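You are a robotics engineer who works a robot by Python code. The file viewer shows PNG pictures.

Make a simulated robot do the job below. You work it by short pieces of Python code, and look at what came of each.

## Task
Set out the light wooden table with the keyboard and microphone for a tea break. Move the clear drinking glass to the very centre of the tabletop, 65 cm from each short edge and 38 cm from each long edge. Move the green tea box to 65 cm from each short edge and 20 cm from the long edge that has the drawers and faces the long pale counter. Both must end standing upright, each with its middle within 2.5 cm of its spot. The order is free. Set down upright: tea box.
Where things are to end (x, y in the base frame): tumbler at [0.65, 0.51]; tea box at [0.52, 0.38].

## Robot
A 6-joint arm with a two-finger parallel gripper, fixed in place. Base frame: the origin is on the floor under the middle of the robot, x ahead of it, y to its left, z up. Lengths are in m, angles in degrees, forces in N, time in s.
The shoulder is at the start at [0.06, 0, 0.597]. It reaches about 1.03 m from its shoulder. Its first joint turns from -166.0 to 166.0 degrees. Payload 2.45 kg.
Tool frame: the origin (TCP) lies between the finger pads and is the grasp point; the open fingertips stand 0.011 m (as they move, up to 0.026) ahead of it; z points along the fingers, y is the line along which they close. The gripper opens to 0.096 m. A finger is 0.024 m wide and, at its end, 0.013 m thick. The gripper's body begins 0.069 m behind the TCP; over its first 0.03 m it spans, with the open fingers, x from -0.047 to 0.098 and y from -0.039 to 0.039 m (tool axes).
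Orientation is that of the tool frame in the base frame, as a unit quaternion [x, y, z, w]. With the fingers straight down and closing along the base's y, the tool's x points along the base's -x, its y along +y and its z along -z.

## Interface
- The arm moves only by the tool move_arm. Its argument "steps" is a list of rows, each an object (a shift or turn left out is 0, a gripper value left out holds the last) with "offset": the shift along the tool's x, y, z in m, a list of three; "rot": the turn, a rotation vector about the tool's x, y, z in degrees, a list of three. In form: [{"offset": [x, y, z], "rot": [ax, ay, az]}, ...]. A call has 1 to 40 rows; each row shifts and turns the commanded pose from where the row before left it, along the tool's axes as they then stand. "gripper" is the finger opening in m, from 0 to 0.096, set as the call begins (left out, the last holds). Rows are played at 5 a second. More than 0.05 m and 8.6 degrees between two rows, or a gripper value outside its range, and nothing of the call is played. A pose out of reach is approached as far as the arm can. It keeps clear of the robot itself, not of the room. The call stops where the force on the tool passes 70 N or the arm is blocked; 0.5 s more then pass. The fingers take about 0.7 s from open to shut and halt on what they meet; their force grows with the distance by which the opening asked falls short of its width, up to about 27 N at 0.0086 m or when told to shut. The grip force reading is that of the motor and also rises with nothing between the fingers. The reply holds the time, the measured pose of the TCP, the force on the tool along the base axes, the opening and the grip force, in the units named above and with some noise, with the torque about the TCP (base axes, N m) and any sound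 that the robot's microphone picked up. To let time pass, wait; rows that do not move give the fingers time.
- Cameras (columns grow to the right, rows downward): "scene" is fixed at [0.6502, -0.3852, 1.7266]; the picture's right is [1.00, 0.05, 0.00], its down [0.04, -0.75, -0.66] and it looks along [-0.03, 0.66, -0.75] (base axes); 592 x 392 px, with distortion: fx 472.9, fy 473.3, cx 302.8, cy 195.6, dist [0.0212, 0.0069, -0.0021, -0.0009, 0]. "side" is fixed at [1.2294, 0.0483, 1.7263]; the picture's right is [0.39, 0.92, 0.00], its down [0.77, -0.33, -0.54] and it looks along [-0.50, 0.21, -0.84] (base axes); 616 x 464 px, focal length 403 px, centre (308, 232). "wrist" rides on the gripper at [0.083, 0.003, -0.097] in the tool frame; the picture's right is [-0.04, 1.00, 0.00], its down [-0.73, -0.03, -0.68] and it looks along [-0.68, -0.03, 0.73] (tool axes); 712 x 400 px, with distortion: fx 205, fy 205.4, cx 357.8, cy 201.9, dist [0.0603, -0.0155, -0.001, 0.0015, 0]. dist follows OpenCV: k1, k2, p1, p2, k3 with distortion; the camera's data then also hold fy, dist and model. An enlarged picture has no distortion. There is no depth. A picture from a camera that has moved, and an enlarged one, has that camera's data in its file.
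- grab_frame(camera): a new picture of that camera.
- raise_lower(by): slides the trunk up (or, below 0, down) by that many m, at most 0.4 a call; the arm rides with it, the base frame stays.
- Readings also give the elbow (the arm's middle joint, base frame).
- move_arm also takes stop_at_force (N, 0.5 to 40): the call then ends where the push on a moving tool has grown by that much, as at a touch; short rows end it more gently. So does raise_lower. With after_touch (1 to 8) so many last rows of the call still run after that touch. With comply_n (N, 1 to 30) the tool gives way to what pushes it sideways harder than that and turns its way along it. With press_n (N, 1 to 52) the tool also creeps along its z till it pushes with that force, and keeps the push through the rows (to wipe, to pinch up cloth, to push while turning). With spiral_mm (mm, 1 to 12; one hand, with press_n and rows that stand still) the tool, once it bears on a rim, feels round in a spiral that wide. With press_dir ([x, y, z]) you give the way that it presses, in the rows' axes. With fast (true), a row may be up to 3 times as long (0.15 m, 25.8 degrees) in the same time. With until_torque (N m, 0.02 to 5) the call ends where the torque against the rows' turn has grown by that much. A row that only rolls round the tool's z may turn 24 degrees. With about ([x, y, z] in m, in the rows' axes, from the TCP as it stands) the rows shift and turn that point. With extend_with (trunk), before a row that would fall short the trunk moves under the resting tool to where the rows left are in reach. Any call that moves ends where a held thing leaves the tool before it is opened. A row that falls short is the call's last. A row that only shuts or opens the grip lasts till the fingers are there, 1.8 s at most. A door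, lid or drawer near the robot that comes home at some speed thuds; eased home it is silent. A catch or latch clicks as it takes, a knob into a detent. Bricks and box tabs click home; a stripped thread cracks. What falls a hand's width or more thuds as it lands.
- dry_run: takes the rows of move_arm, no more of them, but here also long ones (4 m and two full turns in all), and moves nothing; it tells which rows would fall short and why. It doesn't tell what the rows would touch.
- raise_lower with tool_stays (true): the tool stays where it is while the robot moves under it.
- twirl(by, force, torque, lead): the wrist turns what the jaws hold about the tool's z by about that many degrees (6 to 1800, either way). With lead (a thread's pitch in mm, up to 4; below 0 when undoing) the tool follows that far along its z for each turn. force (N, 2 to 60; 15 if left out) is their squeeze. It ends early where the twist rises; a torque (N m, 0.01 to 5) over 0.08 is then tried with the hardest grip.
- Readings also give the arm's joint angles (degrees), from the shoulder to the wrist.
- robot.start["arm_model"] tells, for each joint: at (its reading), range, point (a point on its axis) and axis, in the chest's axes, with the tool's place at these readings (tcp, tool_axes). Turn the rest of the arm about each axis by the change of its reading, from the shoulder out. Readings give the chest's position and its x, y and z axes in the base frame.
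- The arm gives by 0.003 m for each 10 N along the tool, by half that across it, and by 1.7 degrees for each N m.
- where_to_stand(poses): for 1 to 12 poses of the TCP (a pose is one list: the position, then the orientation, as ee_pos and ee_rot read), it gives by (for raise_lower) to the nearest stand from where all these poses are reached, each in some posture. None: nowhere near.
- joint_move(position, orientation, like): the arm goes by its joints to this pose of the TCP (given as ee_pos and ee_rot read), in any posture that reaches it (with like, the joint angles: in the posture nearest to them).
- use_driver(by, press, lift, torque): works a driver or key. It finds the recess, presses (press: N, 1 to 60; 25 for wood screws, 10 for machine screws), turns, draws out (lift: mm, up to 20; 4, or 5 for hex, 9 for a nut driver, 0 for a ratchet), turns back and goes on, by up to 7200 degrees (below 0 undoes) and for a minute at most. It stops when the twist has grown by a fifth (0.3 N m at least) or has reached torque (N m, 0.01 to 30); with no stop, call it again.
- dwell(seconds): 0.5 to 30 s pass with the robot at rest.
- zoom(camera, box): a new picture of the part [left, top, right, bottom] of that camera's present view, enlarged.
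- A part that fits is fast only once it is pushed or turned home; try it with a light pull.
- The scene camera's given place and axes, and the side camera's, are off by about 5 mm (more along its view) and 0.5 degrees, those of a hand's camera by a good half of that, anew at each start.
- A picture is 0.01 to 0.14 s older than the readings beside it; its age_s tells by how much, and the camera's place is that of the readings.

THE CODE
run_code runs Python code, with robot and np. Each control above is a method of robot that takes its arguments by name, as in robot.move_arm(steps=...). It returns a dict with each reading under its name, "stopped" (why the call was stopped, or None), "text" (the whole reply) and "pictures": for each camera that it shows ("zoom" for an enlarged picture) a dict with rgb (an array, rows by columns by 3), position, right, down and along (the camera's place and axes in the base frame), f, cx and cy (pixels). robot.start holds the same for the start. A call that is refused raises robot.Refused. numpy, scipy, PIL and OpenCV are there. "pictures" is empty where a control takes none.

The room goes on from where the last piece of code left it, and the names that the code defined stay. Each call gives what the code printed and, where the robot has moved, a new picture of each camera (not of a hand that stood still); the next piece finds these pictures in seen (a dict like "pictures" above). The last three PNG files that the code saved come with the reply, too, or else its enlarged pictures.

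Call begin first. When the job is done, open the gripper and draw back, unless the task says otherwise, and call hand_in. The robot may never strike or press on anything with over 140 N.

Request:
begin()

```text
The code runs in /workdir/runs/start0.
time_s: 0.0
ee_pos: [0.0945, 0.3553, 0.9938]
ee_rot: [0.0, 1.0, 0.002, 0.0]
wrist_force: [0.4, 0.2, -0.9]
wrist_torque: [0.01, -0.02, 0.0]
grip_width: 0.0961
grip_force: 0.1
joint angles: [-84.2, -1.9, 0.0, 66.5, 0.0, 115.2, 84.2]
elbow: [0.0625, 0.0268, 1.0138]
trunk travel left (down, up): [-0.132, 0.018]
chest position: [0.0004, 0.0002, 0.5969]
chest axes: [[1.0, 0.0004, 0.0], [-0.0004, 1.0, -0.0002], [0.0, 0.0002, 1.0]]
at 0 s; pictures: scene, wrist, side
```

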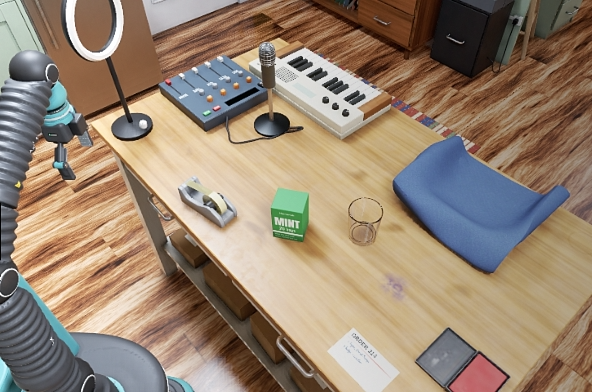

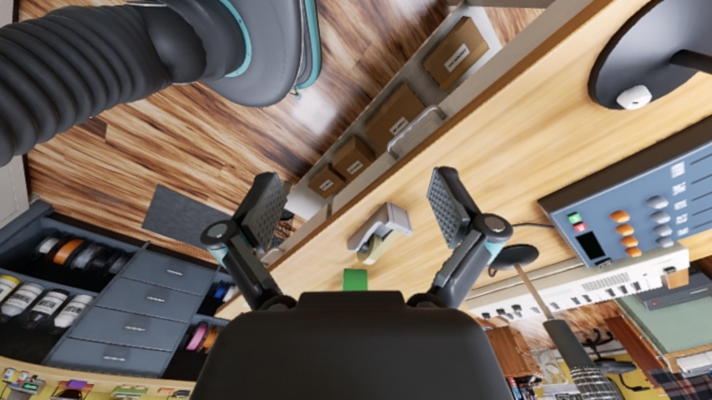

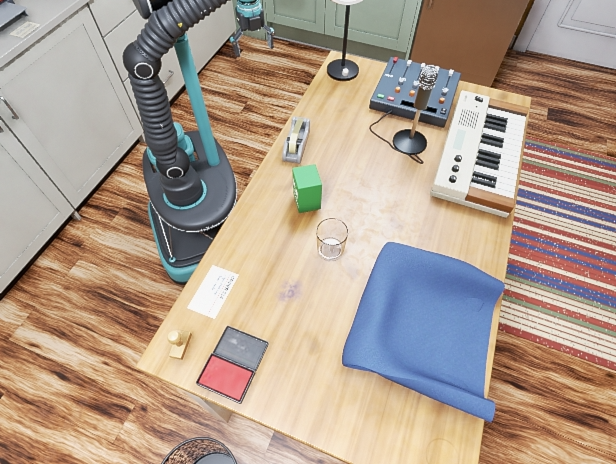

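```python
import pprint
from PIL import Image
for k,v in robot.start.items():
    if k!='pictures': print(k, v)
for k,v in robot.start['pictures'].items():
    print(k,{a:b for a,b in v.items() if a!='rgb'})
z1=robot.zoom(camera='scene',box=[250,165,410,270])
z2=robot.zoom(camera='side',box=[260,150,400,275])
for z in (z1,z2):
    v=z['pictures']['zoom']; print({a:b for a,b in v.items() if a!='rgb'}, v['rgb'].shape)
```

```text
stopped None
text time_s: 0.0
ee_pos: [0.0945, 0.3553, 0.9938]
ee_rot: [0.0, 1.0, 0.002, 0.0]
wrist_force: [0.4, 0.2, -0.9]
wrist_torque: [0.01, -0.02, 0.0]
grip_width: 0.0961
grip_force: 0.1
joint angles: [-84.2, -1.9, 0.0, 66.5, 0.0, 115.2, 84.2]
elbow: [0.0625, 0.0268, 1.0138]
trunk travel left (down, up): [-0.132, 0.018]
chest position: [0.0004, 0.0002, 0.5969]
chest axes: [[1.0, 0.0004, 0.0], [-0.0004, 1.0, -0.0002], [0.0, 0.0002, 1.0]]
time_s 0.0
ee_pos [0.0945, 0.3553, 0.9938]
ee_rot [0.0, 1.0, 0.002, 0.0]
wrist_force [0.4, 0.2, -0.9]
wrist_torque [0.01, -0.02, 0.0]
grip_width 0.0961
grip_force 0.1
joint angles [-84.2, -1.9, 0.0, 66.5, 0.0, 115.2, 84.2]
elbow [0.0625, 0.0268, 1.0138]
trunk travel left (down, up) [-0.132, 0.018]
chest position [0.0004, 0.0002, 0.5969]
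chest axes [[1.0, 0.0004, 0.0], [-0.0004, 1.0, -0.0002], [0.0, 0.0002, 1.0]]
arm_model {'at': [-84.24, -1.87, 0.0, 66.46, -0.01, 115.16, 84.19], 'range': [[-164.0, 164.0], [-84.0, 118.0], [0.0, 0.0], [2.0, 147.0], [-164.0, 164.0], [-115.0, 115.0], [-172.0, 172.0]], 'point': [[0.06, -0.0001, -0.1749], [0.06, -0.0001, 0.0001], [0.0596, -0.0042, 0.1248], [0.0627, 0.0261, 0.4172], [0.0721, 0.1194, 0.5061], [0.0958, 0.354, 0.6182], [0.0958, 0.3544, 0.5482]], 'axis': [[0.0, 0.0002, -1.0], [-0.995, 0.1004, 0.0], [0.0, 0.0, 0.0], [-0.995, 0.1004, 0.0], [0.0907, 0.8986, 0.4293], [-0.9949, 0.1004, -0.0001], [0.0005, 0.0045, -1.0]], 'slides': [False, False, False, False, False, False, False], 'tcp': [0.0959, 0.355, 0.3966], 'tool_axes': [[-1.0, -0.0009, -0.0005], [-0.0009, 1.0, 0.0045], [0.0005, 0.0045, -1.0]]}
scene {'position': array([ 0.6502, -0.3852,  1.7266]), 'right': array([0.9987, 0.05  , 0.    ]), 'down': array([ 0.0374, -0.7473, -0.6635]), 'along': array([-0.0332,  0.6626, -0.7482]), 'f': 472.9, 'cx': 302.8, 'cy': 195.6, 'fy': 473.3, 'dist': array([ 0.0212,  0.0069, -0.0021, -0.0009,  0.    ]), 'model': 'radial', 'age_s': 0.068}
wrist {'position': array([0.013 , 0.3589, 1.0911]), 'right': array([0.0382, 0.9992, 0.005 ]), 'down': array([ 0.7335, -0.0313,  0.679 ]), 'along': array([ 0.6786, -0.0222, -0.7342]), 'f': 205.0, 'cx': 357.8, 'cy': 201.9, 'fy': 205.4, 'dist': array([ 0.0603, -0.0155, -0.001 ,  0.0015,  0.    ]), 'model': 'radial', 'age_s': 0.025}
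side {'position': array([1.2294, 0.0483, 1.7263]), 'right': array([0.3944, 0.9189, 0.    ]), 'down': array([ 0.7705, -0.3307, -0.5449]), 'along': array([-0.5007,  0.2149, -0.8385]), 'f': 403.4, 'cx': 308.0, 'cy': 232.0, 'age_s': 0.046}
{'position': array([ 0.6502, -0.3852,  1.7266]), 'right': array([0.9987, 0.05  , 0.    ]), 'down': array([ 0.0374, -0.7473, -0.6635]), 'along': array([-0.0332,  0.6626, -0.7482]), 'f': 1750.2, 'cx': 195.4, 'cy': 115.2, 'age_s': 0.068} (393, 592, 3)
{'position': array([1.2294, 0.0483, 1.7263]), 'right': array([0.3944, 0.9189, 0.    ]), 'down': array([ 0.7705, -0.3307, -0.5449]), 'along': array([-0.5007,  0.2149, -0.8385]), 'f': 1497.5, 'cx': 226.3, 'cy': 304.4, 'age_s': 0.046} (464, 616, 3)
at 0 s; pictures: 002_zoom.png, 003_zoom.png
```

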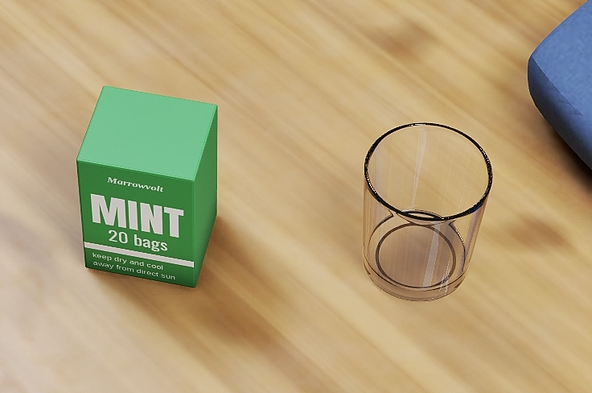

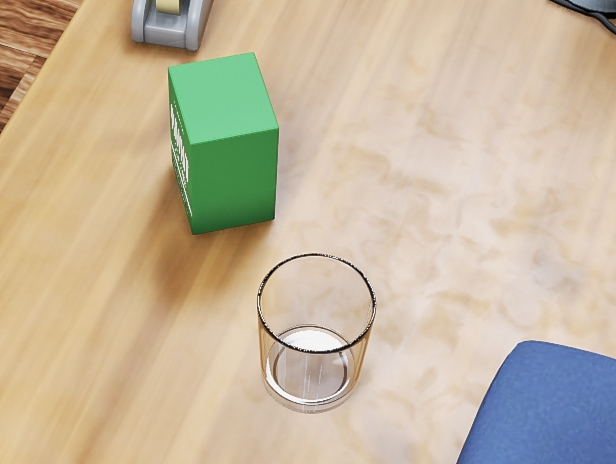

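```python
import cv2
from scipy.spatial.transform import Rotation as R
np.set_printoptions(precision=4,suppress=True)
def ray(c,u,v):
    fx=c['f'];fy=c.get('fy',fx)
    if 'dist' in c:
        K=np.array([[fx,0,c['cx']],[0,fy,c['cy']],[0,0,1]])
        x,y=cv2.undistortPointsIter(np.array([[[u,v]]],float),K,np.array(c['dist']),None,None,(3,100,1e-9))[0,0]
    else: x=(u-c['cx'])/fx;y=(v-c['cy'])/fy
    d=np.array(c['along'])+x*np.array(c['right'])+y*np.array(c['down'])
    return np.array(c['position']),d/np.linalg.norm(d)
def tri(*obs):
    A=np.zeros((3,3));b=np.zeros(3);rs=[ray(*o) for o in obs]
    for p,d in rs:
        M=np.eye(3)-np.outer(d,d);A+=M;b+=M@p
    X=np.linalg.solve(A,b)
    return X,[round(float(np.linalg.norm(np.cross(X-p,d))),4) for p,d in rs]
def onz(c,u,v,z):
    p,d=ray(c,u,v);return p+d*(z-p[2])/d[2]
def proj(c,X):
    X=np.atleast_2d(X)-c['position']
    P=np.stack([X@c['right'],X@c['down'],X@c['along']],1)
    fx=c['f'];fy=c.get('fy',fx)
    K=np.array([[fx,0,c['cx']],[0,fy,c['cy']],[0,0,1]])
    return cv2.projectPoints(P,np.zeros(3),np.zeros(3),K,np.array(c.get('dist',np.zeros(5)),float))[0][:,0]
A=z1['pictures']['zoom'];B=z2['pictures']['zoom']
S=robot.start['pictures']['scene'];D=robot.start['pictures']['side']
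for n,a,b in [('top FL',(77,160),(168,68)),('top FR',(196,181),(191,143)),('top BR',(218,105),(279,127)),('top BL',(104,86),(254,52)),('bot FR',(195,288),(193,235)),('bot BR',(216,215),(274,219)),('rim',(428,171),(317,303)),('gbot',(415,263),(311,373))]:
    print(n,*tri((A,*a),(B,*b)))
print('corner',*tri((S,90,123),(D,331,51)))
print('corner',*tri((S,278,38),(D,531,97)))
for p in [(331,51),(531,97),(137,366),(483,430),(350,463)]: print(p,onz(D,*p,0.75))
```

```text
top FL [0.5432 0.2963 0.9144] [0.0019, 0.0019]
top FR [0.6157 0.2837 0.9157] [0.003, 0.003]
top BR [0.6264 0.3458 0.9154] [0.0029, 0.0029]
top BL [0.5541 0.3589 0.9143] [0.0025, 0.0025]
bot FR [0.6152 0.2833 0.8066] [0.0027, 0.0027]
bot BR [0.6259 0.3452 0.8061] [0.0033, 0.0033]
rim [0.7579 0.3147 0.8955] [0.0024, 0.0024]
gbot [0.758  0.3146 0.8025] [0.0035, 0.0035]
corner [-0.0409  0.6884  0.8077] [0.0026, 0.0026]
corner [0.4771 1.2087 0.8056] [0.0061, 0.0061]
(331, 51) [-0.1248  0.7315  0.75  ]
(531, 97) [0.4251 1.2885 0.75  ]
(137, 366) [ 0.8349 -0.2241  0.75  ]
(483, 430) [1.2723 0.4466 0.75  ]
(350, 463) [1.2138 0.1511 0.75  ]
at 0 s; pictures: none, as the robot has not moved
```

```python
zt=0.805
c=[onz(D,*p,zt) for p in [(331,51),(531,97),(137,366),(483,430),(350,463)]]
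for p in c:print(p)
u=(c[2]-c[0]);print(np.linalg.norm(u));u/=np.linalg.norm(u)
v=(c[1]-c[0]);print(np.linalg.norm(v));v/=np.linalg.norm(v)
print(u,v,u@v)
print('glass tgt',c[0]+.65*u+.38*v,'box tgt',c[0]+.65*u+.2*v)
for cam,pts in ((A,[(364,170),(493,177),(425,123),(432,220)]),(B,[(258,303),(376,303),(316,254),(317,352)])):
    P=[onz(cam,*p,0.8955) for p in pts];print(P,np.linalg.norm(P[0]-P[1]),np.linalg.norm(P[2]-P[3]))
for cam,pts in ((A,[(364,263),(467,267)]),(B,[(262,373),(360,373)])):
    P=[onz(cam,*p,0.805) for p in pts];print(P,np.linalg.norm(P[0]-P[1]))
print('mic top',*tri((S,267,45),(D,429,69)))
print('mic base',*tri((S,271,125),(D,409,142)))
print('lamp base',*tri((S,132,127),(D,343,70)))
print('chair', *tri((S,455,137),(D,503,282)),*tri((S,394,182),(D,388,243)),*tri((S,491,272),(D,343,360)))
print('tape', *tri((S,190,180),(D,297,120)),*tri((S,226,218),(D,291,157)))
for n,cam in (('scene',S),('side',D)):
    im=cv2.resize(cam['rgb'],None,fx=2,fy=2,interpolation=cv2.INTER_CUBIC)
    for X in ([.65,.51,zt],[.52,.38,zt]):
        p=proj(cam,np.array(X))[0]*2
        cv2.circle(im,tuple(int(i) for i in p),6,(255,0,0),2)
    Image.fromarray(im).save(n+'_t.png')
```

```text
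[-0.0485  0.693   0.805 ]
[0.4704 1.2187 0.805 ]
[ 0.8571 -0.2088  0.805 ]
[1.2699 0.4242 0.805 ]
[1.2146 0.1454 0.805 ]
1.2780268797205534
0.7386698638518325
[ 0.7086 -0.7056  0.    ] [0.7025 0.7117 0.    ] -0.004318762875548726
glass tgt [0.6791 0.5048 0.805 ] box tgt [0.5526 0.3767 0.805 ]
[array([0.7196, 0.3108, 0.8955]), array([0.7988, 0.3092, 0.8955]), array([0.7586, 0.3515, 0.8955]), array([0.7599, 0.2736, 0.8955])] 0.07922300598183694 0.07786819347540425
[array([0.7406, 0.2809, 0.8955]), array([0.7714, 0.3527, 0.8955]), array([0.7199, 0.333 , 0.8955]), array([0.7903, 0.3007, 0.8955])] 0.07811906152165737 0.07747884444400589
[array([0.726 , 0.3073, 0.805 ]), array([0.7932, 0.3074, 0.805 ])] 0.06717975610044505
[array([0.7429, 0.2848, 0.805 ]), array([0.7704, 0.349 , 0.805 ])] 0.06982351818166448
mic top [0.5037 0.7008 1.0768] [0.0024, 0.0024]
mic base [0.4989 0.7079 0.8094] [0.0035, 0.0035]
lamp base [0.0895 0.675  0.8116] [0.004, 0.004]
chair [1.0239 0.6446 0.843 ] [0.0059, 0.0059] [0.833  0.4305 0.8756] [0.0051, 0.0051] [1.0359 0.2118 0.827 ] [0.0063, 0.0063]
tape [0.3357 0.3963 0.8824] [0.0025, 0.0025] [0.4237 0.3365 0.823 ] [0.0037, 0.0037]
at 0 s; pictures: scene_t.png, side_t.png
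```

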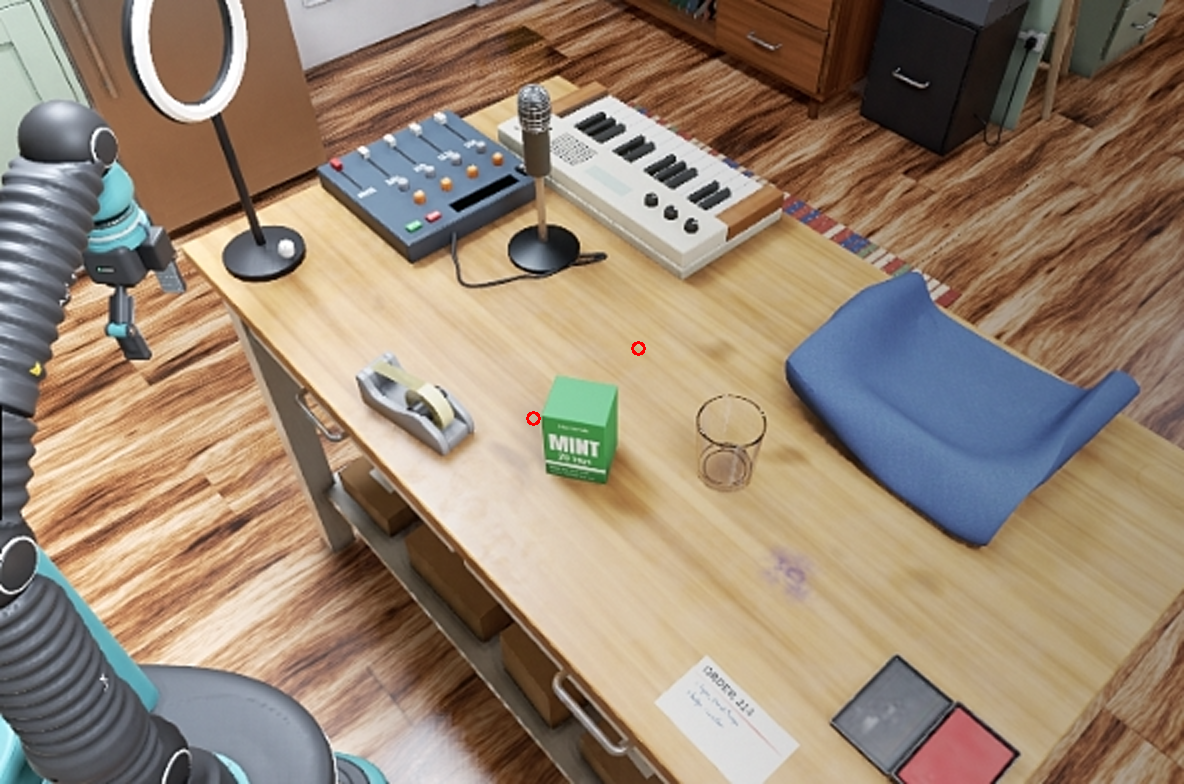

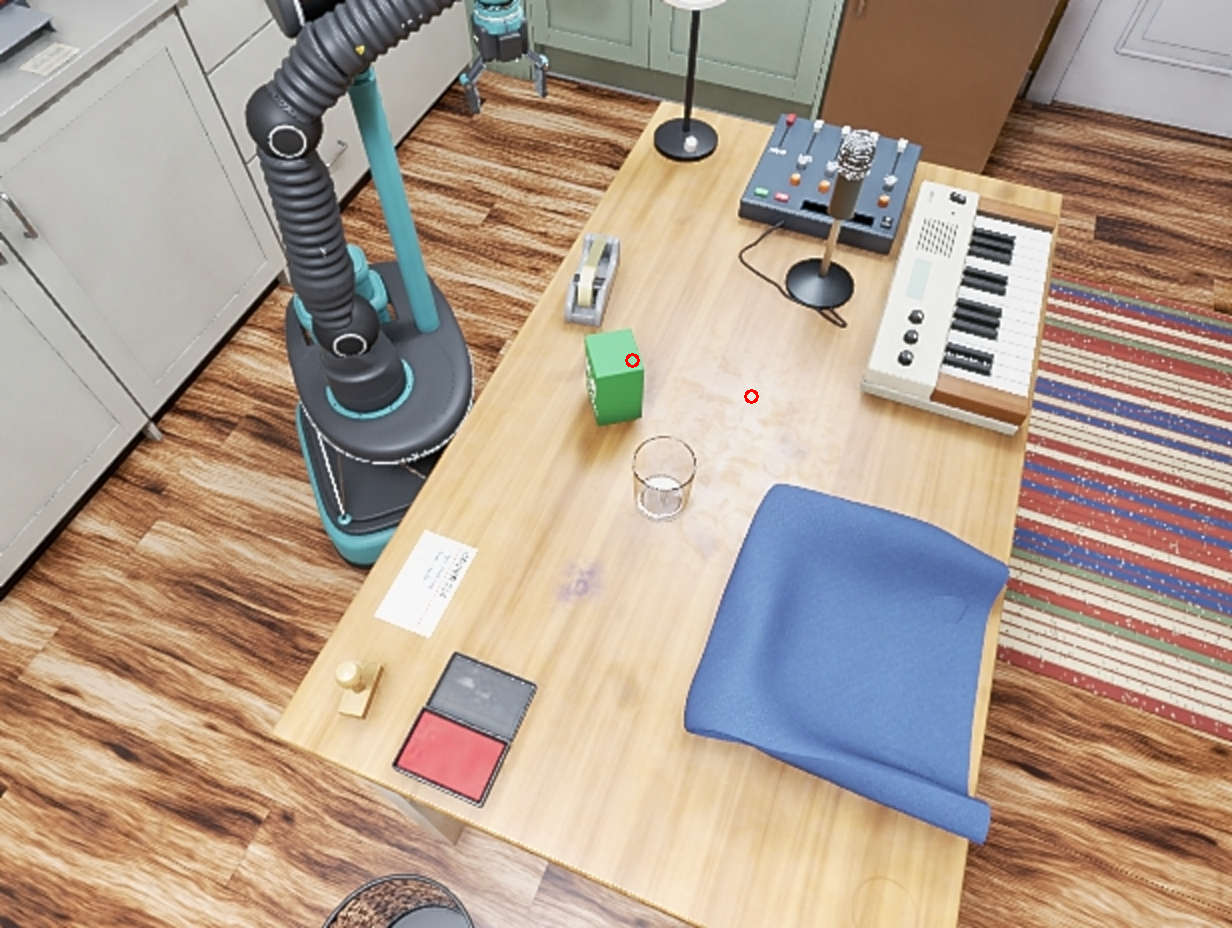

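```python
from scipy.optimize import least_squares
from scipy.spatial.transform import Slerp
M=robot.start['arm_model']
at=np.array(M['at']);PT=np.array(M['point']);AX=np.array(M['axis']);RG=np.array(M['range'])
chest=np.array(robot.start['chest position'])
TA=np.array(M['tool_axes']).T
def fk(q,ch=None):
    ch=chest if ch is None else ch
    Rm=np.eye(3);t=np.zeros(3);pts=[]
    for i in range(7):
        pts.append(Rm@PT[i]+t+ch)
        if i==2: continue
        r=R.from_rotvec(AX[i]/np.linalg.norm(AX[i])*np.radians(q[i]-at[i])).as_matrix()
        t=t+Rm@(PT[i]-r@PT[i]);Rm=Rm@r
    return Rm@np.array(M['tcp'])+t+ch,R.from_matrix(Rm@TA),np.array(pts)
def ik(p,rot,q0):
    idx=[0,1,3,4,5,6]
    def f(x):
        q=np.zeros(7);q[idx]=x
        P,Q,_=fk(q)
        return np.r_[P-p,0.3*(Q*rot.inv()).as_rotvec()]
    s=least_squares(f,np.array(q0,float)[idx],x_scale=50,xtol=1e-10,ftol=1e-12,gtol=1e-12)
    q=np.zeros(7);q[idx]=s.x
    return q,np.linalg.norm(s.fun)
def ori(h,pitch,up=True):
    h=np.radians(h);t=np.radians(pitch)
    H=np.array([np.cos(h),np.sin(h),0]);Z=np.array([0,0,1.])
    z=np.cos(t)*H-np.sin(t)*Z;x=np.sin(t)*H+np.cos(t)*Z
    if not up:x=-x
    return R.from_matrix(np.stack([x,np.cross(z,x),z],1))
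for n,p,h,t in [('gpick',(.758,.315,.86),45,45),('gpick',(.758,.315,.86),50,50),('gpick_up',(.758,.315,.94),50,45),('gplace',(.65,.51,.86),55,45),('gplace',(.65,.51,.86),60,48),('gplace_up',(.65,.51,.93),55,45),('gplace20',(.65,.51,.86),20,45),('gplace20up',(.65,.51,.93),20,45),('bpick',(.585,.321,.885),-10,65),('bpick',(.585,.321,.885),80,65),('bplace',(.52,.38,.885),80,65),('bplace',(.52,.38,.885),-10,65),('bplace up',(.52,.38,.96),80,65),('bpick up',(.585,.321,.96),80,65)]:
    q,e=ik(np.array(p),ori(h,t),[-30,35,0,45,0,70,160])
    print(n,h,t,q.round(0),round(e,4),'elbow',fk(q)[2][3],'wrist',fk(q)[2][5])
```

```text
gpick 45 45 [-19.  30.   0.  54.  22.  56. 149.] 0.0 elbow [0.2906 0.08   0.9366] wrist [0.6472 0.2041 1.0166]
gpick 50 50 [-19.  35.   0.  44.  21.  67. 147.] 0.0 elbow [0.3175 0.0873 0.9147] wrist [0.6665 0.2058 1.0297]
gpick_up 50 45 [-18.  43.   0.  19.  22.  79. 152.] 0.0 elbow [0.356  0.0965 0.8763] wrist [0.6573 0.1949 1.0966]
gplace 55 45 [-37.  32.   0.  51.  15.  54. 158.] 0.0 elbow [0.2612 0.1533 0.93  ] wrist [0.5602 0.3815 1.0166]
gplace 60 48 [-37.  35.   0.  45.  18.  62. 154.] 0.0 elbow [0.2784 0.1613 0.9151] wrist [0.5759 0.3815 1.0246]
gplace_up 55 45 [-37.  39.   0.  27.  13.  71. 163.] 0.0 elbow [0.2944 0.1787 0.8937] wrist [0.5602 0.3815 1.0867]
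gplace20 20 45 [-46.  33.   0.  49. -21.  58. 211.] 0.0 elbow [0.242  0.1873 0.9236] wrist [0.5028 0.4562 1.0167]
gplace20up 20 45 [-46.  43.   0.  19. -19.  76. 203.] 0.0 elbow [0.2792 0.2257 0.8725] wrist [0.5028 0.4563 1.0867]
bpick -10 65 [-38.  20.   0.  59. -18.  84. 227.] 0.0 elbow [0.2012 0.1097 0.9749] wrist [0.4927 0.3371 1.0858]
bpick 80 65 [-24.  21.   0.  57.  20.  87. 126.] 0.0 elbow [0.2331 0.0777 0.9696] wrist [0.5688 0.2287 1.0858]
bplace 80 65 [-33.  16.   0.  64.  18.  82. 133.] 0.0 elbow [0.1913 0.0849 0.9848] wrist [0.5038 0.2877 1.0858]
bplace -10 65 [-47.  18.   0.  62. -21.  86. 236.] 0.0 elbow [0.1755 0.1241 0.9792] wrist [0.4278 0.3961 1.0858]
bplace up 80 65 [-33.  22.   0.  43.  18.  96. 138.] 0.0 elbow [0.2239 0.106  0.9668] wrist [0.5038 0.2877 1.1608]
bpick up 80 65 [-24.  30.   0.  31.  21. 104. 132.] 0.0 elbow [0.2818 0.0996 0.9372] wrist [0.5688 0.2287 1.1608]
at 0 s; pictures: none, as the robot has not moved
```

```python
last=robot.start
def pose(r=None):
    r=last if r is None else r
    return np.array(r['ee_pos']),R.from_quat(r['ee_rot'])
def rows(p0,r0,p1,r1,step=0.025,ang=5.):
    p1=np.array(p1,float)
    n=max(1,int(np.ceil(max(np.linalg.norm(p1-p0)/step,np.degrees((r0.inv()*r1).magnitude())/ang))))
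    sl=Slerp([0,1],R.concatenate([r0,r1]));out=[];pp,rr=p0,r0;ps=[]
    for i in range(1,n+1):
        p=p0+(p1-p0)*i/n;r=sl(i/n)
        out.append({'offset':rr.inv().apply(p-pp).tolist(),'rot':np.degrees((rr.inv()*r).as_rotvec()).tolist()})
        pp,rr=p,r;ps.append((p,r))
    return out,ps
def show(r):
    print({k:r.get(k) for k in ('stopped','time_s','ee_pos','wrist_force','wrist_torque','grip_width','grip_force','joint angles','chest position')})
def goto(p,rot,step=0.025,ang=5.,**kw):
    global last
    st,_=rows(*pose(),p,rot,step,ang)
    last=robot.move_arm(steps=st,**kw);show(last)
    P,Q=pose();print('  err',P-np.array(p),np.degrees((Q*rot.inv()).as_rotvec()).round(2))
    return last
def check(p,rot,step=0.025,ang=5.):
    st,ps=rows(*pose(),p,rot,step,ang)
    q=last['joint angles']
    for i,(a,b) in enumerate(ps):
        q,e=ik(a,b,q)
        if i%3==0 or i==len(ps)-1:print(a,q.round(0),round(e,4))
    print(len(st),robot.dry_run(steps=st)['text'])
check((.66,.21,1.0),ori(50,45))
```

```text
[0.1154 0.3499 0.994 ] [-80.  -3.   0.  68.   1. 113.  85.] 0.0
[0.1783 0.3338 0.9947] [-67.  -6.   0.  71.   5. 108.  87.] 0.0
[0.2411 0.3176 0.9954] [-54.  -7.   0.  72.  10. 104.  89.] 0.0
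[0.3039 0.3015 0.9961] [-42.  -6.   0.  73.  15. 100.  92.] 0.0
[0.3668 0.2853 0.9968] [-32.  -4.   0.  72.  20.  95.  97.] 0.0
[0.4296 0.2692 0.9975] [-25.  -1.   0.  70.  24.  91. 103.] 0.0
[0.4924 0.2531 0.9982] [-19.   3.   0.  67.  27.  86. 112.] 0.0
[0.5553 0.2369 0.9989] [-14.   8.   0.  63.  29.  82. 121.] 0.0
[0.6181 0.2208 0.9995] [-12.  13.   0.  57.  29.  78. 133.] 0.0
[0.66 0.21 1.  ] [-10.  17.   0.  52.  28.  75. 142.] 0.0
27 every row is in reach
at 0 s; pictures: scene, wrist, side
```

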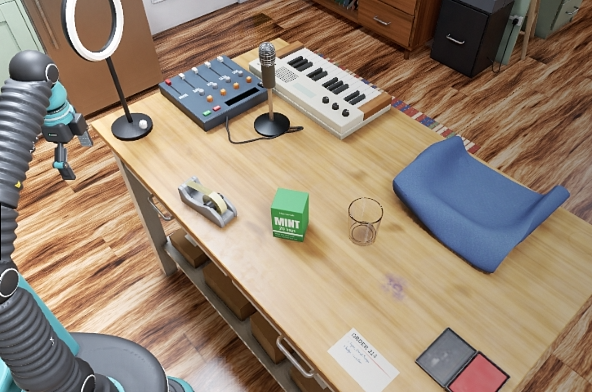

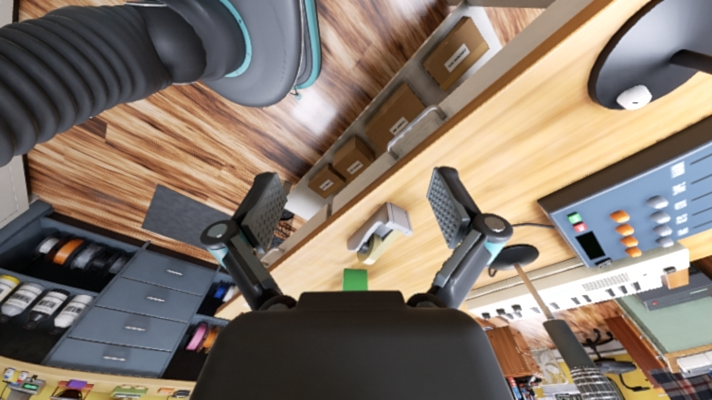

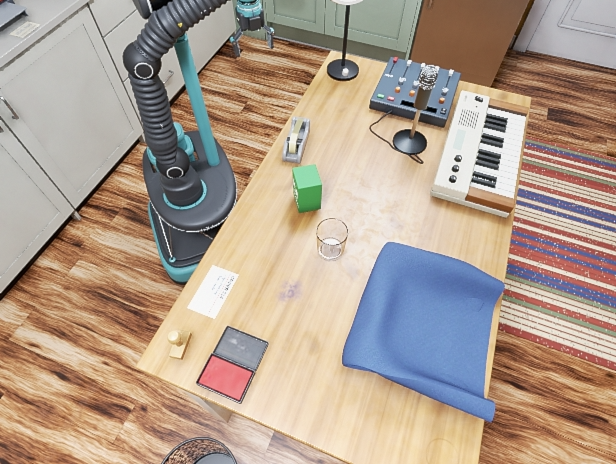

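```python
goto((.66,.21,1.0),ori(50,45))
W1=robot.grab_frame(camera='wrist')['pictures']['wrist']
print({a:b for a,b in W1.items() if a!='rgb'})
Image.fromarray(cv2.resize(W1['rgb'],None,fx=2,fy=2,interpolation=cv2.INTER_CUBIC)).save('w1.png')
```

```text
{'stopped': None, 'time_s': 5.9, 'ee_pos': [0.66, 0.212, 1.0004], 'wrist_force': [0.6, 0.4, -0.2], 'wrist_torque': [0.0, -0.01, -0.01], 'grip_width': 0.0961, 'grip_force': 0.1, 'joint angles': [-10.3, 17.6, 0.0, 51.3, 27.9, 75.2, 142.1], 'chest position': [0.0005, 0.0002, 0.5969]}
  err [0.     0.002  0.0004] [ 0.08  0.05 -0.16]
{'position': array([0.6563, 0.2013, 1.1269]), 'right': array([ 0.7458, -0.6655, -0.0297]), 'down': array([-0.6661, -0.7448, -0.0405]), 'along': array([ 0.0048,  0.05  , -0.9988]), 'f': 205.0, 'cx': 357.8, 'cy': 201.9, 'fy': 205.4, 'dist': array([ 0.0603, -0.0155, -0.001 ,  0.0015,  0.    ]), 'model': 'radial', 'age_s': 0.04}
at 6 s; pictures: scene, wrist, side, w1.png
```

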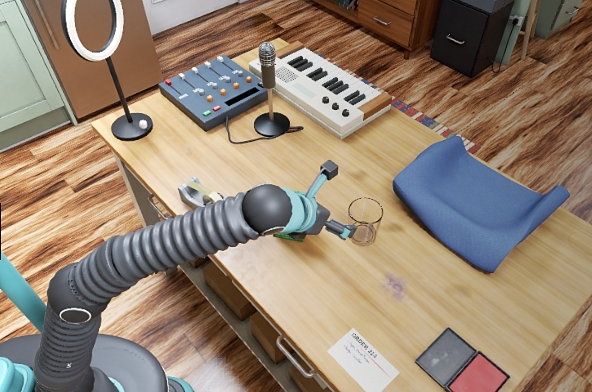

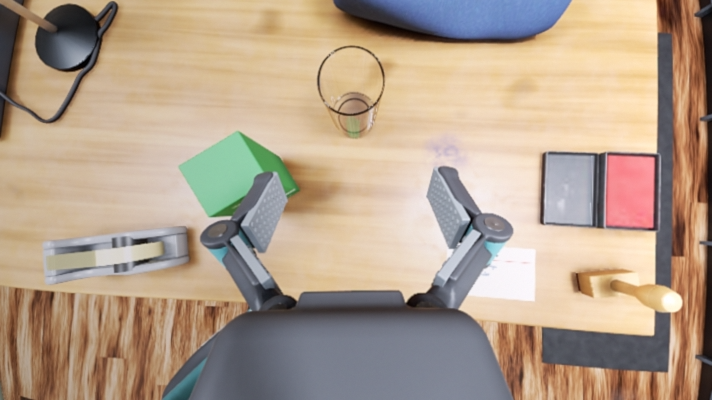

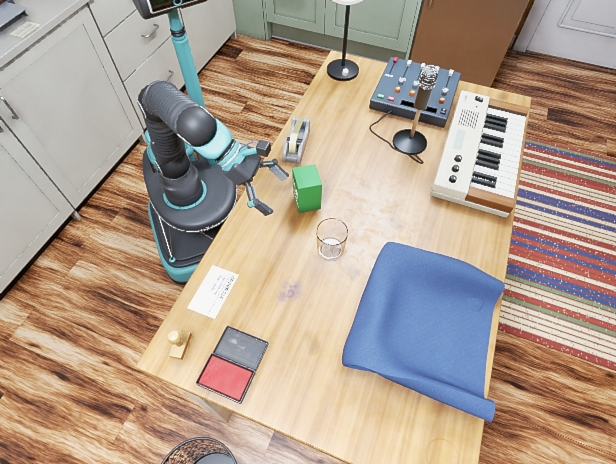

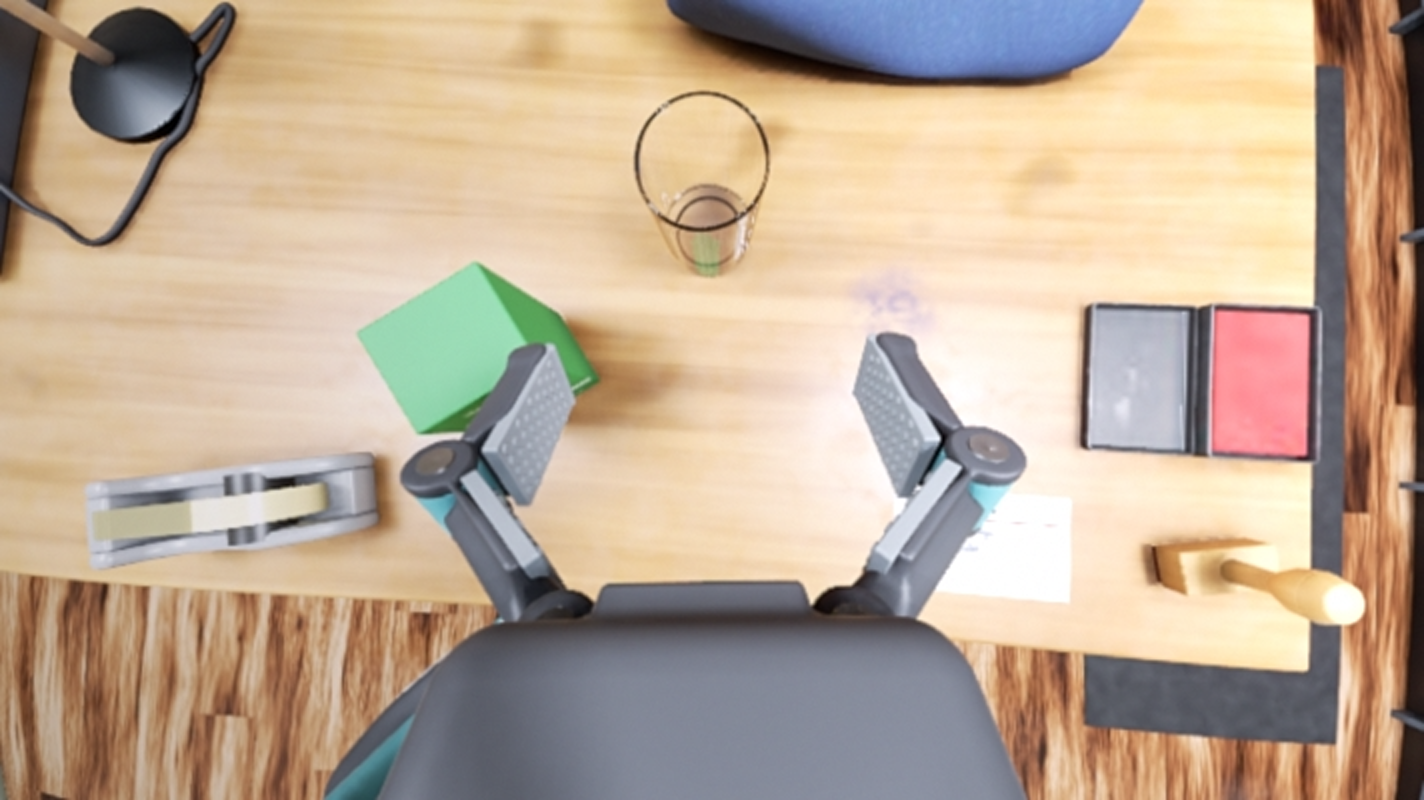

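```python
def big(c,n,k=2):
    Image.fromarray(cv2.resize(c['rgb'],None,fx=k,fy=k,interpolation=cv2.INTER_CUBIC)).save(n)
h=lambda u,v,k=2:((u+.5)/k-.5,(v+.5)/k-.5)
print('rim',tri((W1,*h(703,161)),(A,428,171),(B,317,303)), onz(W1,*h(703,161),.8955))
print('BR',tri((W1,*h(476,261)),(A,218,105),(B,279,127)), onz(W1,*h(476,261),.915))
print('corner',tri((W1,*h(1309,671)),(D,137,366)))
goto((.70,.36,1.0),ori(52,45))
W2=robot.grab_frame(camera='wrist')['pictures']['wrist'];big(W2,'w2.png')
```

```text
rim (array([0.7528, 0.322 , 0.8859]), [0.0067, 0.0077, 0.0031]) [0.7436 0.3209 0.8955]
BR (array([0.6211, 0.3486, 0.9135]), [0.0081, 0.0074, 0.0012]) [0.6134 0.3513 0.915 ]
corner (array([ 0.8501, -0.2138,  0.7896]), [0.001, 0.001])
{'stopped': None, 'time_s': 8.1, 'ee_pos': [0.6945, 0.3347, 1.0008], 'wrist_force': [-0.2, 0.4, 0.5], 'wrist_torque': [0.0, -0.03, 0.01], 'grip_width': 0.0961, 'grip_force': 0.1, 'joint angles': [-21.5, 42.4, 0.0, 7.3, 20.8, 89.1, 157.4], 'chest position': [0.0008, 0.0002, 0.5961]}
  err [-0.0055 -0.0253  0.0008] [ 0.13 -0.38 -0.46]
at 8 s; pictures: scene, wrist, side, w2.png
```

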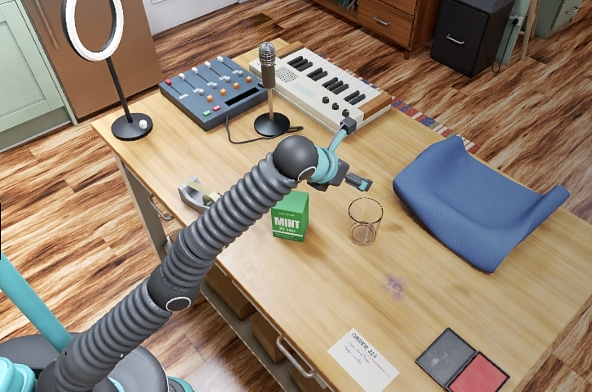

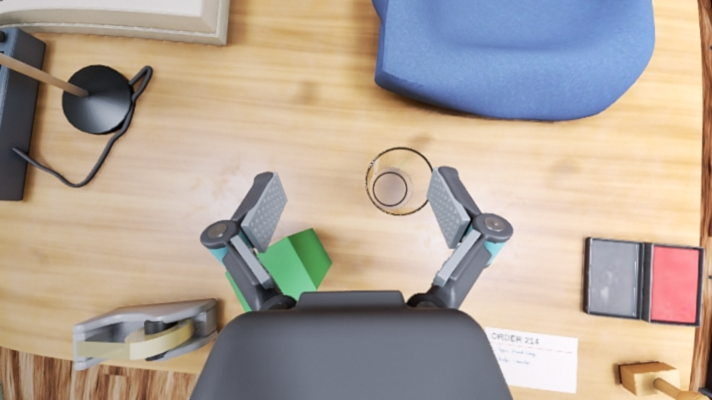

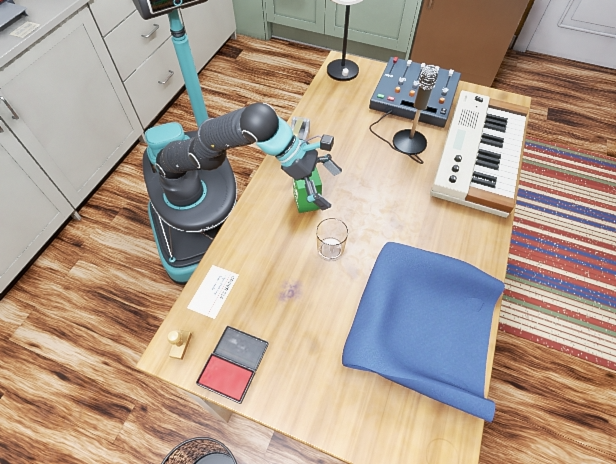

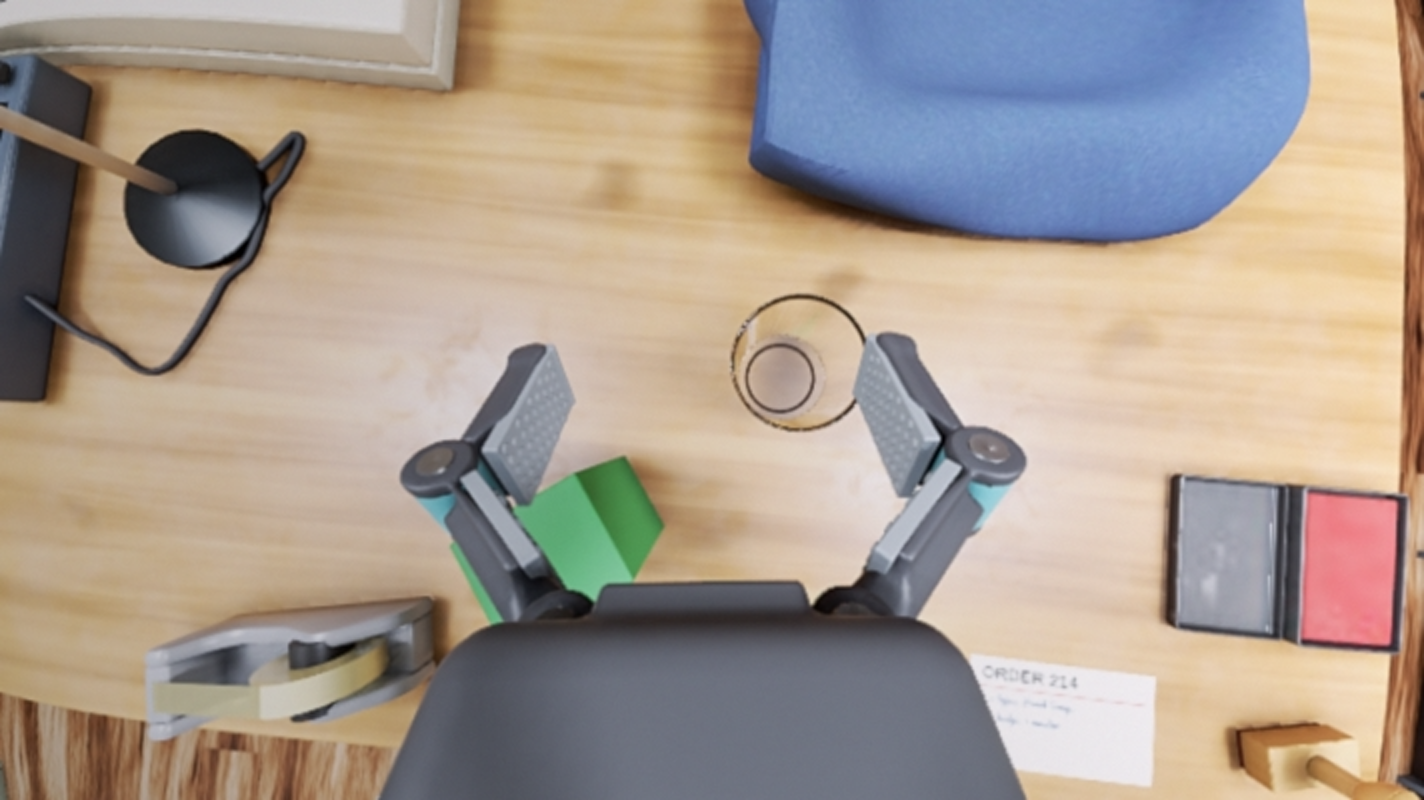

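```python
print(last['text'])
for n,a,b in [('rim',(703,161),(800,362)),('inner bot',(708,231),(780,377)),('box BR top',(476,261),(576,473)),('box BR bot',(563,318),(626,456)),('box FR bot',(599,380),(664,526)),('paper',(1072,497),(1156,677)),('paper2',(1070,603),(1152,787)),('mic base',(133,75),(194,198))]:
    print(n,*tri((W1,*h(*a)),(W2,*h(*b))))
for z in (.88,.885,.89,.895):
    print(z,np.linalg.norm(onz(W2,*h(800,294),z)-onz(W2,*h(800,430),z)),onz(W2,*h(800,362),z),onz(W1,*h(703,161),z))
for z in (.79,.795,.80):
    print(z,onz(W1,*h(1309,671),z),onz(W1,*h(1313,0),z),onz(W1,*h(0,572),z),onz(W1,*h(480,604),z))
```

```text
time_s: 8.1
ee_pos: [0.6945, 0.3347, 1.0008]
ee_rot: [0.831, 0.402, 0.348, -0.166]
wrist_force: [-0.2, 0.4, 0.5]
wrist_torque: [0.0, -0.03, 0.01]
grip_width: 0.0961
grip_force: 0.1
joint angles: [-21.5, 42.4, 0.0, 7.3, 20.8, 89.1, 157.4]
elbow: [0.348, 0.1154, 0.8775]
out of reach, approached as far as the arm can: row 7 (row 7: the arm is stretched; short by 0.023 m and 0.0 degrees)
joints allow a turn about the tool's z of: [10.0, -330.0]
trunk travel left (down, up): [-0.131, 0.019]
chest position: [0.0008, 0.0002, 0.5961]
chest axes: [[1.0, 0.0, -0.0001], [0.0, 1.0, -0.0002], [0.0001, 0.0002, 1.0]]
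rim [0.7455 0.3242 0.8892] [0.0005, 0.0005]
inner bot [0.7455 0.3252 0.8014] [0.0003, 0.0003]
box BR top [0.6125 0.3557 0.9084] [0.0004, 0.0004]
box BR bot [0.6103 0.3568 0.7896] [0.0003, 0.0003]
box FR bot [0.601  0.2948 0.8006] [0.0002, 0.0002]
paper [ 0.8083 -0.0097  0.8003] [0.0005, 0.0005]
paper2 [ 0.7551 -0.067   0.7963] [0.0001, 0.0001]
mic base [0.4827 0.7289 0.8039] [0.0004, 0.0004]
0.88 0.08102729428822844 [0.7472 0.3243 0.88  ] [0.7495 0.3289 0.88  ]
0.885 0.07937367603744823 [0.746  0.3243 0.885 ] [0.7476 0.3263 0.885 ]
0.89 0.07772005778666805 [0.7449 0.3243 0.89  ] [0.7457 0.3237 0.89  ]
0.895 0.07606643953588783 [0.7437 0.3243 0.895 ] [0.7438 0.3211 0.895 ]
0.79 [ 0.8496 -0.2145  0.79  ] [1.2117 0.1431 0.79  ] [0.1248 0.5087 0.79  ] [0.4104 0.2251 0.79  ]
0.795 [ 0.8467 -0.2083  0.795 ] [1.2034 0.144  0.795 ] [0.1326 0.5041 0.795 ] [0.4141 0.2248 0.795 ]
0.8 [ 0.8438 -0.2021  0.8   ] [1.1952 0.1448 0.8   ] [0.1405 0.4996 0.8   ] [0.4177 0.2244 0.8   ]
at 8 s; pictures: none, as the robot has not moved
```

```python
G=np.array([.7455,.3245,.854]);Rg=ori(52,45);zg=Rg.apply([0,0,1])
goto(G-0.14*zg,Rg,step=.02)
goto(G-0.075*zg,Rg,step=.015)
W3=robot.grab_frame(camera='wrist')['pictures']['wrist']
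P,Q=pose()
im=cv2.resize(W3['rgb'],None,fx=2,fy=2,interpolation=cv2.INTER_CUBIC)
def mark(im,c,X,col=(255,0,0),k=2,r=2):
    for p in proj(c,np.array(X)):
        p=(p+.5)*k-.5
        cv2.circle(im,(int(round(p[0])),int(round(p[1]))),r,col,-1)
def circ(c,r,n=24): return [[c[0]+r*np.cos(a),c[1]+r*np.sin(a),c[2]] for a in np.linspace(0,2*np.pi,n,endpoint=False)]
mark(im,W3,circ([.7455,.3245,.889],.039))
mark(im,W3,[P+Q.apply([a,b,.011]) for a in(-.012,.012) for b in (-.048,0,.048)],(0,0,255))
Image.fromarray(im).save('w3.png')
```

```text
{'stopped': None, 'time_s': 10.0, 'ee_pos': [0.6853, 0.249, 0.9503], 'wrist_force': [-0.2, 0.2, -0.4], 'wrist_torque': [0.0, -0.04, -0.01], 'grip_width': 0.0961, 'grip_force': 0.0, 'joint angles': [-13.4, 20.4, 0.0, 55.0, 28.2, 69.5, 139.6], 'chest position': [0.0007, -0.0004, 0.5944]}
  err [ 0.0007  0.0025 -0.0027] [-0.13  0.27  0.41]
{'stopped': None, 'time_s': 11.5, 'ee_pos': [0.7141, 0.2814, 0.9064], 'wrist_force': [0.2, -0.6, 1.3], 'wrist_torque': [-0.01, 0.0, 0.0], 'grip_width': 0.0961, 'grip_force': 0.1, 'joint angles': [-16.0, 24.3, 0.0, 55.6, 27.1, 63.8, 140.0], 'chest position': [0.0007, -0.0004, 0.5944]}
  err [ 0.0013 -0.0013 -0.0006] [-0.37 -0.15 -0.18]
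at 12 s; pictures: scene, wrist, side, w3.png
```

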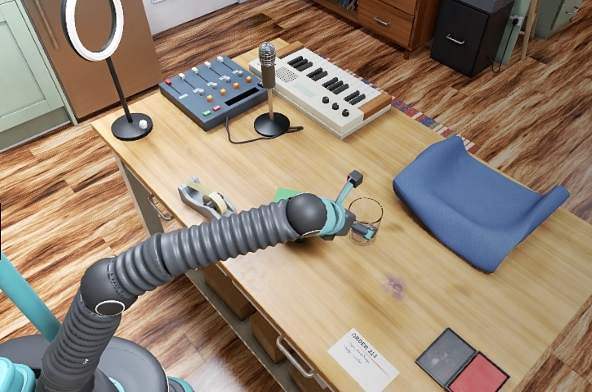

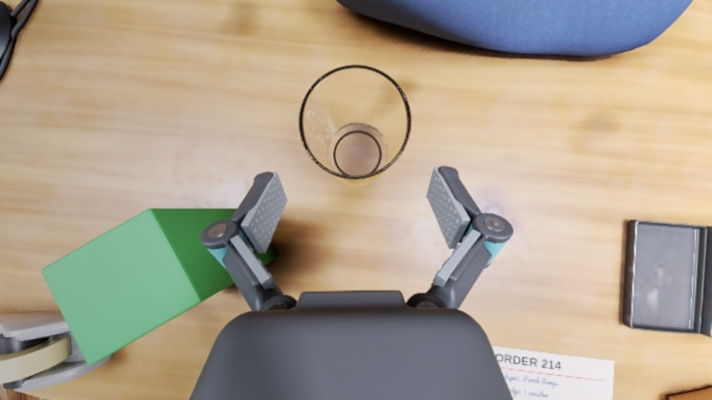

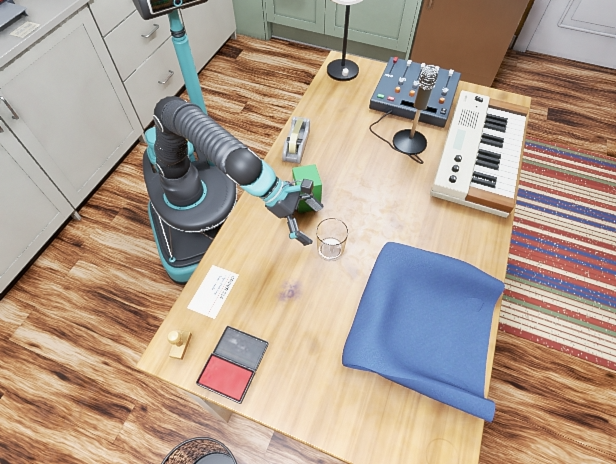

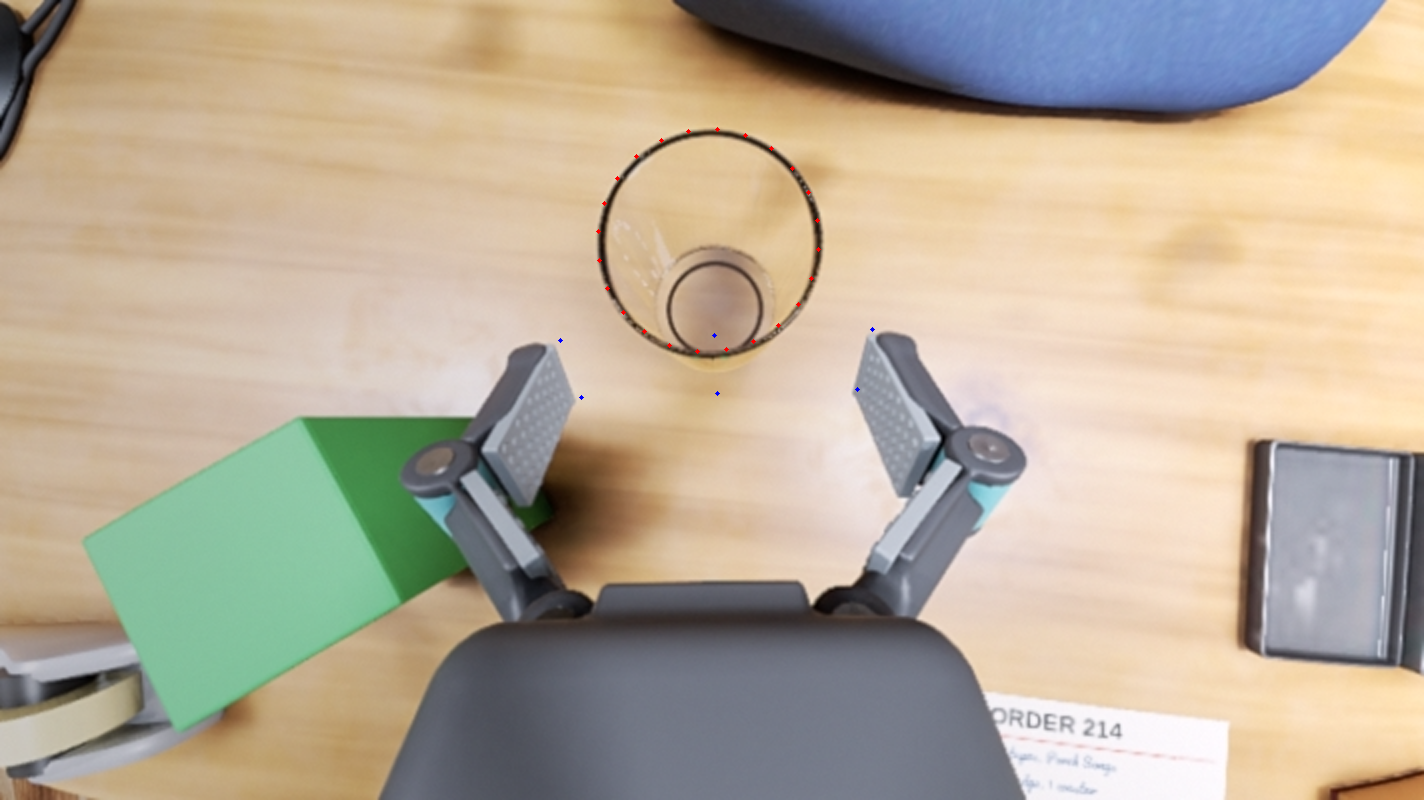

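```python
G=np.array([.7475,.3238,.853])
goto(G,Rg,step=.01,stop_at_force=5)
W4=robot.grab_frame(camera='wrist')['pictures']['wrist'];big(W4,'w4.png')
z=robot.zoom(camera='side',box=[260,160,400,275]);Image.fromarray(z['pictures']['zoom']['rgb']).save('s4.png')
```

```text
{'stopped': None, 'time_s': 15.2, 'ee_pos': [0.7475, 0.3248, 0.8531], 'wrist_force': [-0.8, 0.0, 0.5], 'wrist_torque': [0.01, -0.01, 0.02], 'grip_width': 0.0961, 'grip_force': 0.1, 'joint angles': [-18.8, 30.5, 0.0, 54.1, 27.0, 58.3, 140.4], 'chest position': [0.0007, -0.0004, 0.5944]}
  err [0.     0.001  0.0001] [ 0.18 -0.12 -0.25]
at 15 s; pictures: scene, wrist, side, w4.png, s4.png
```

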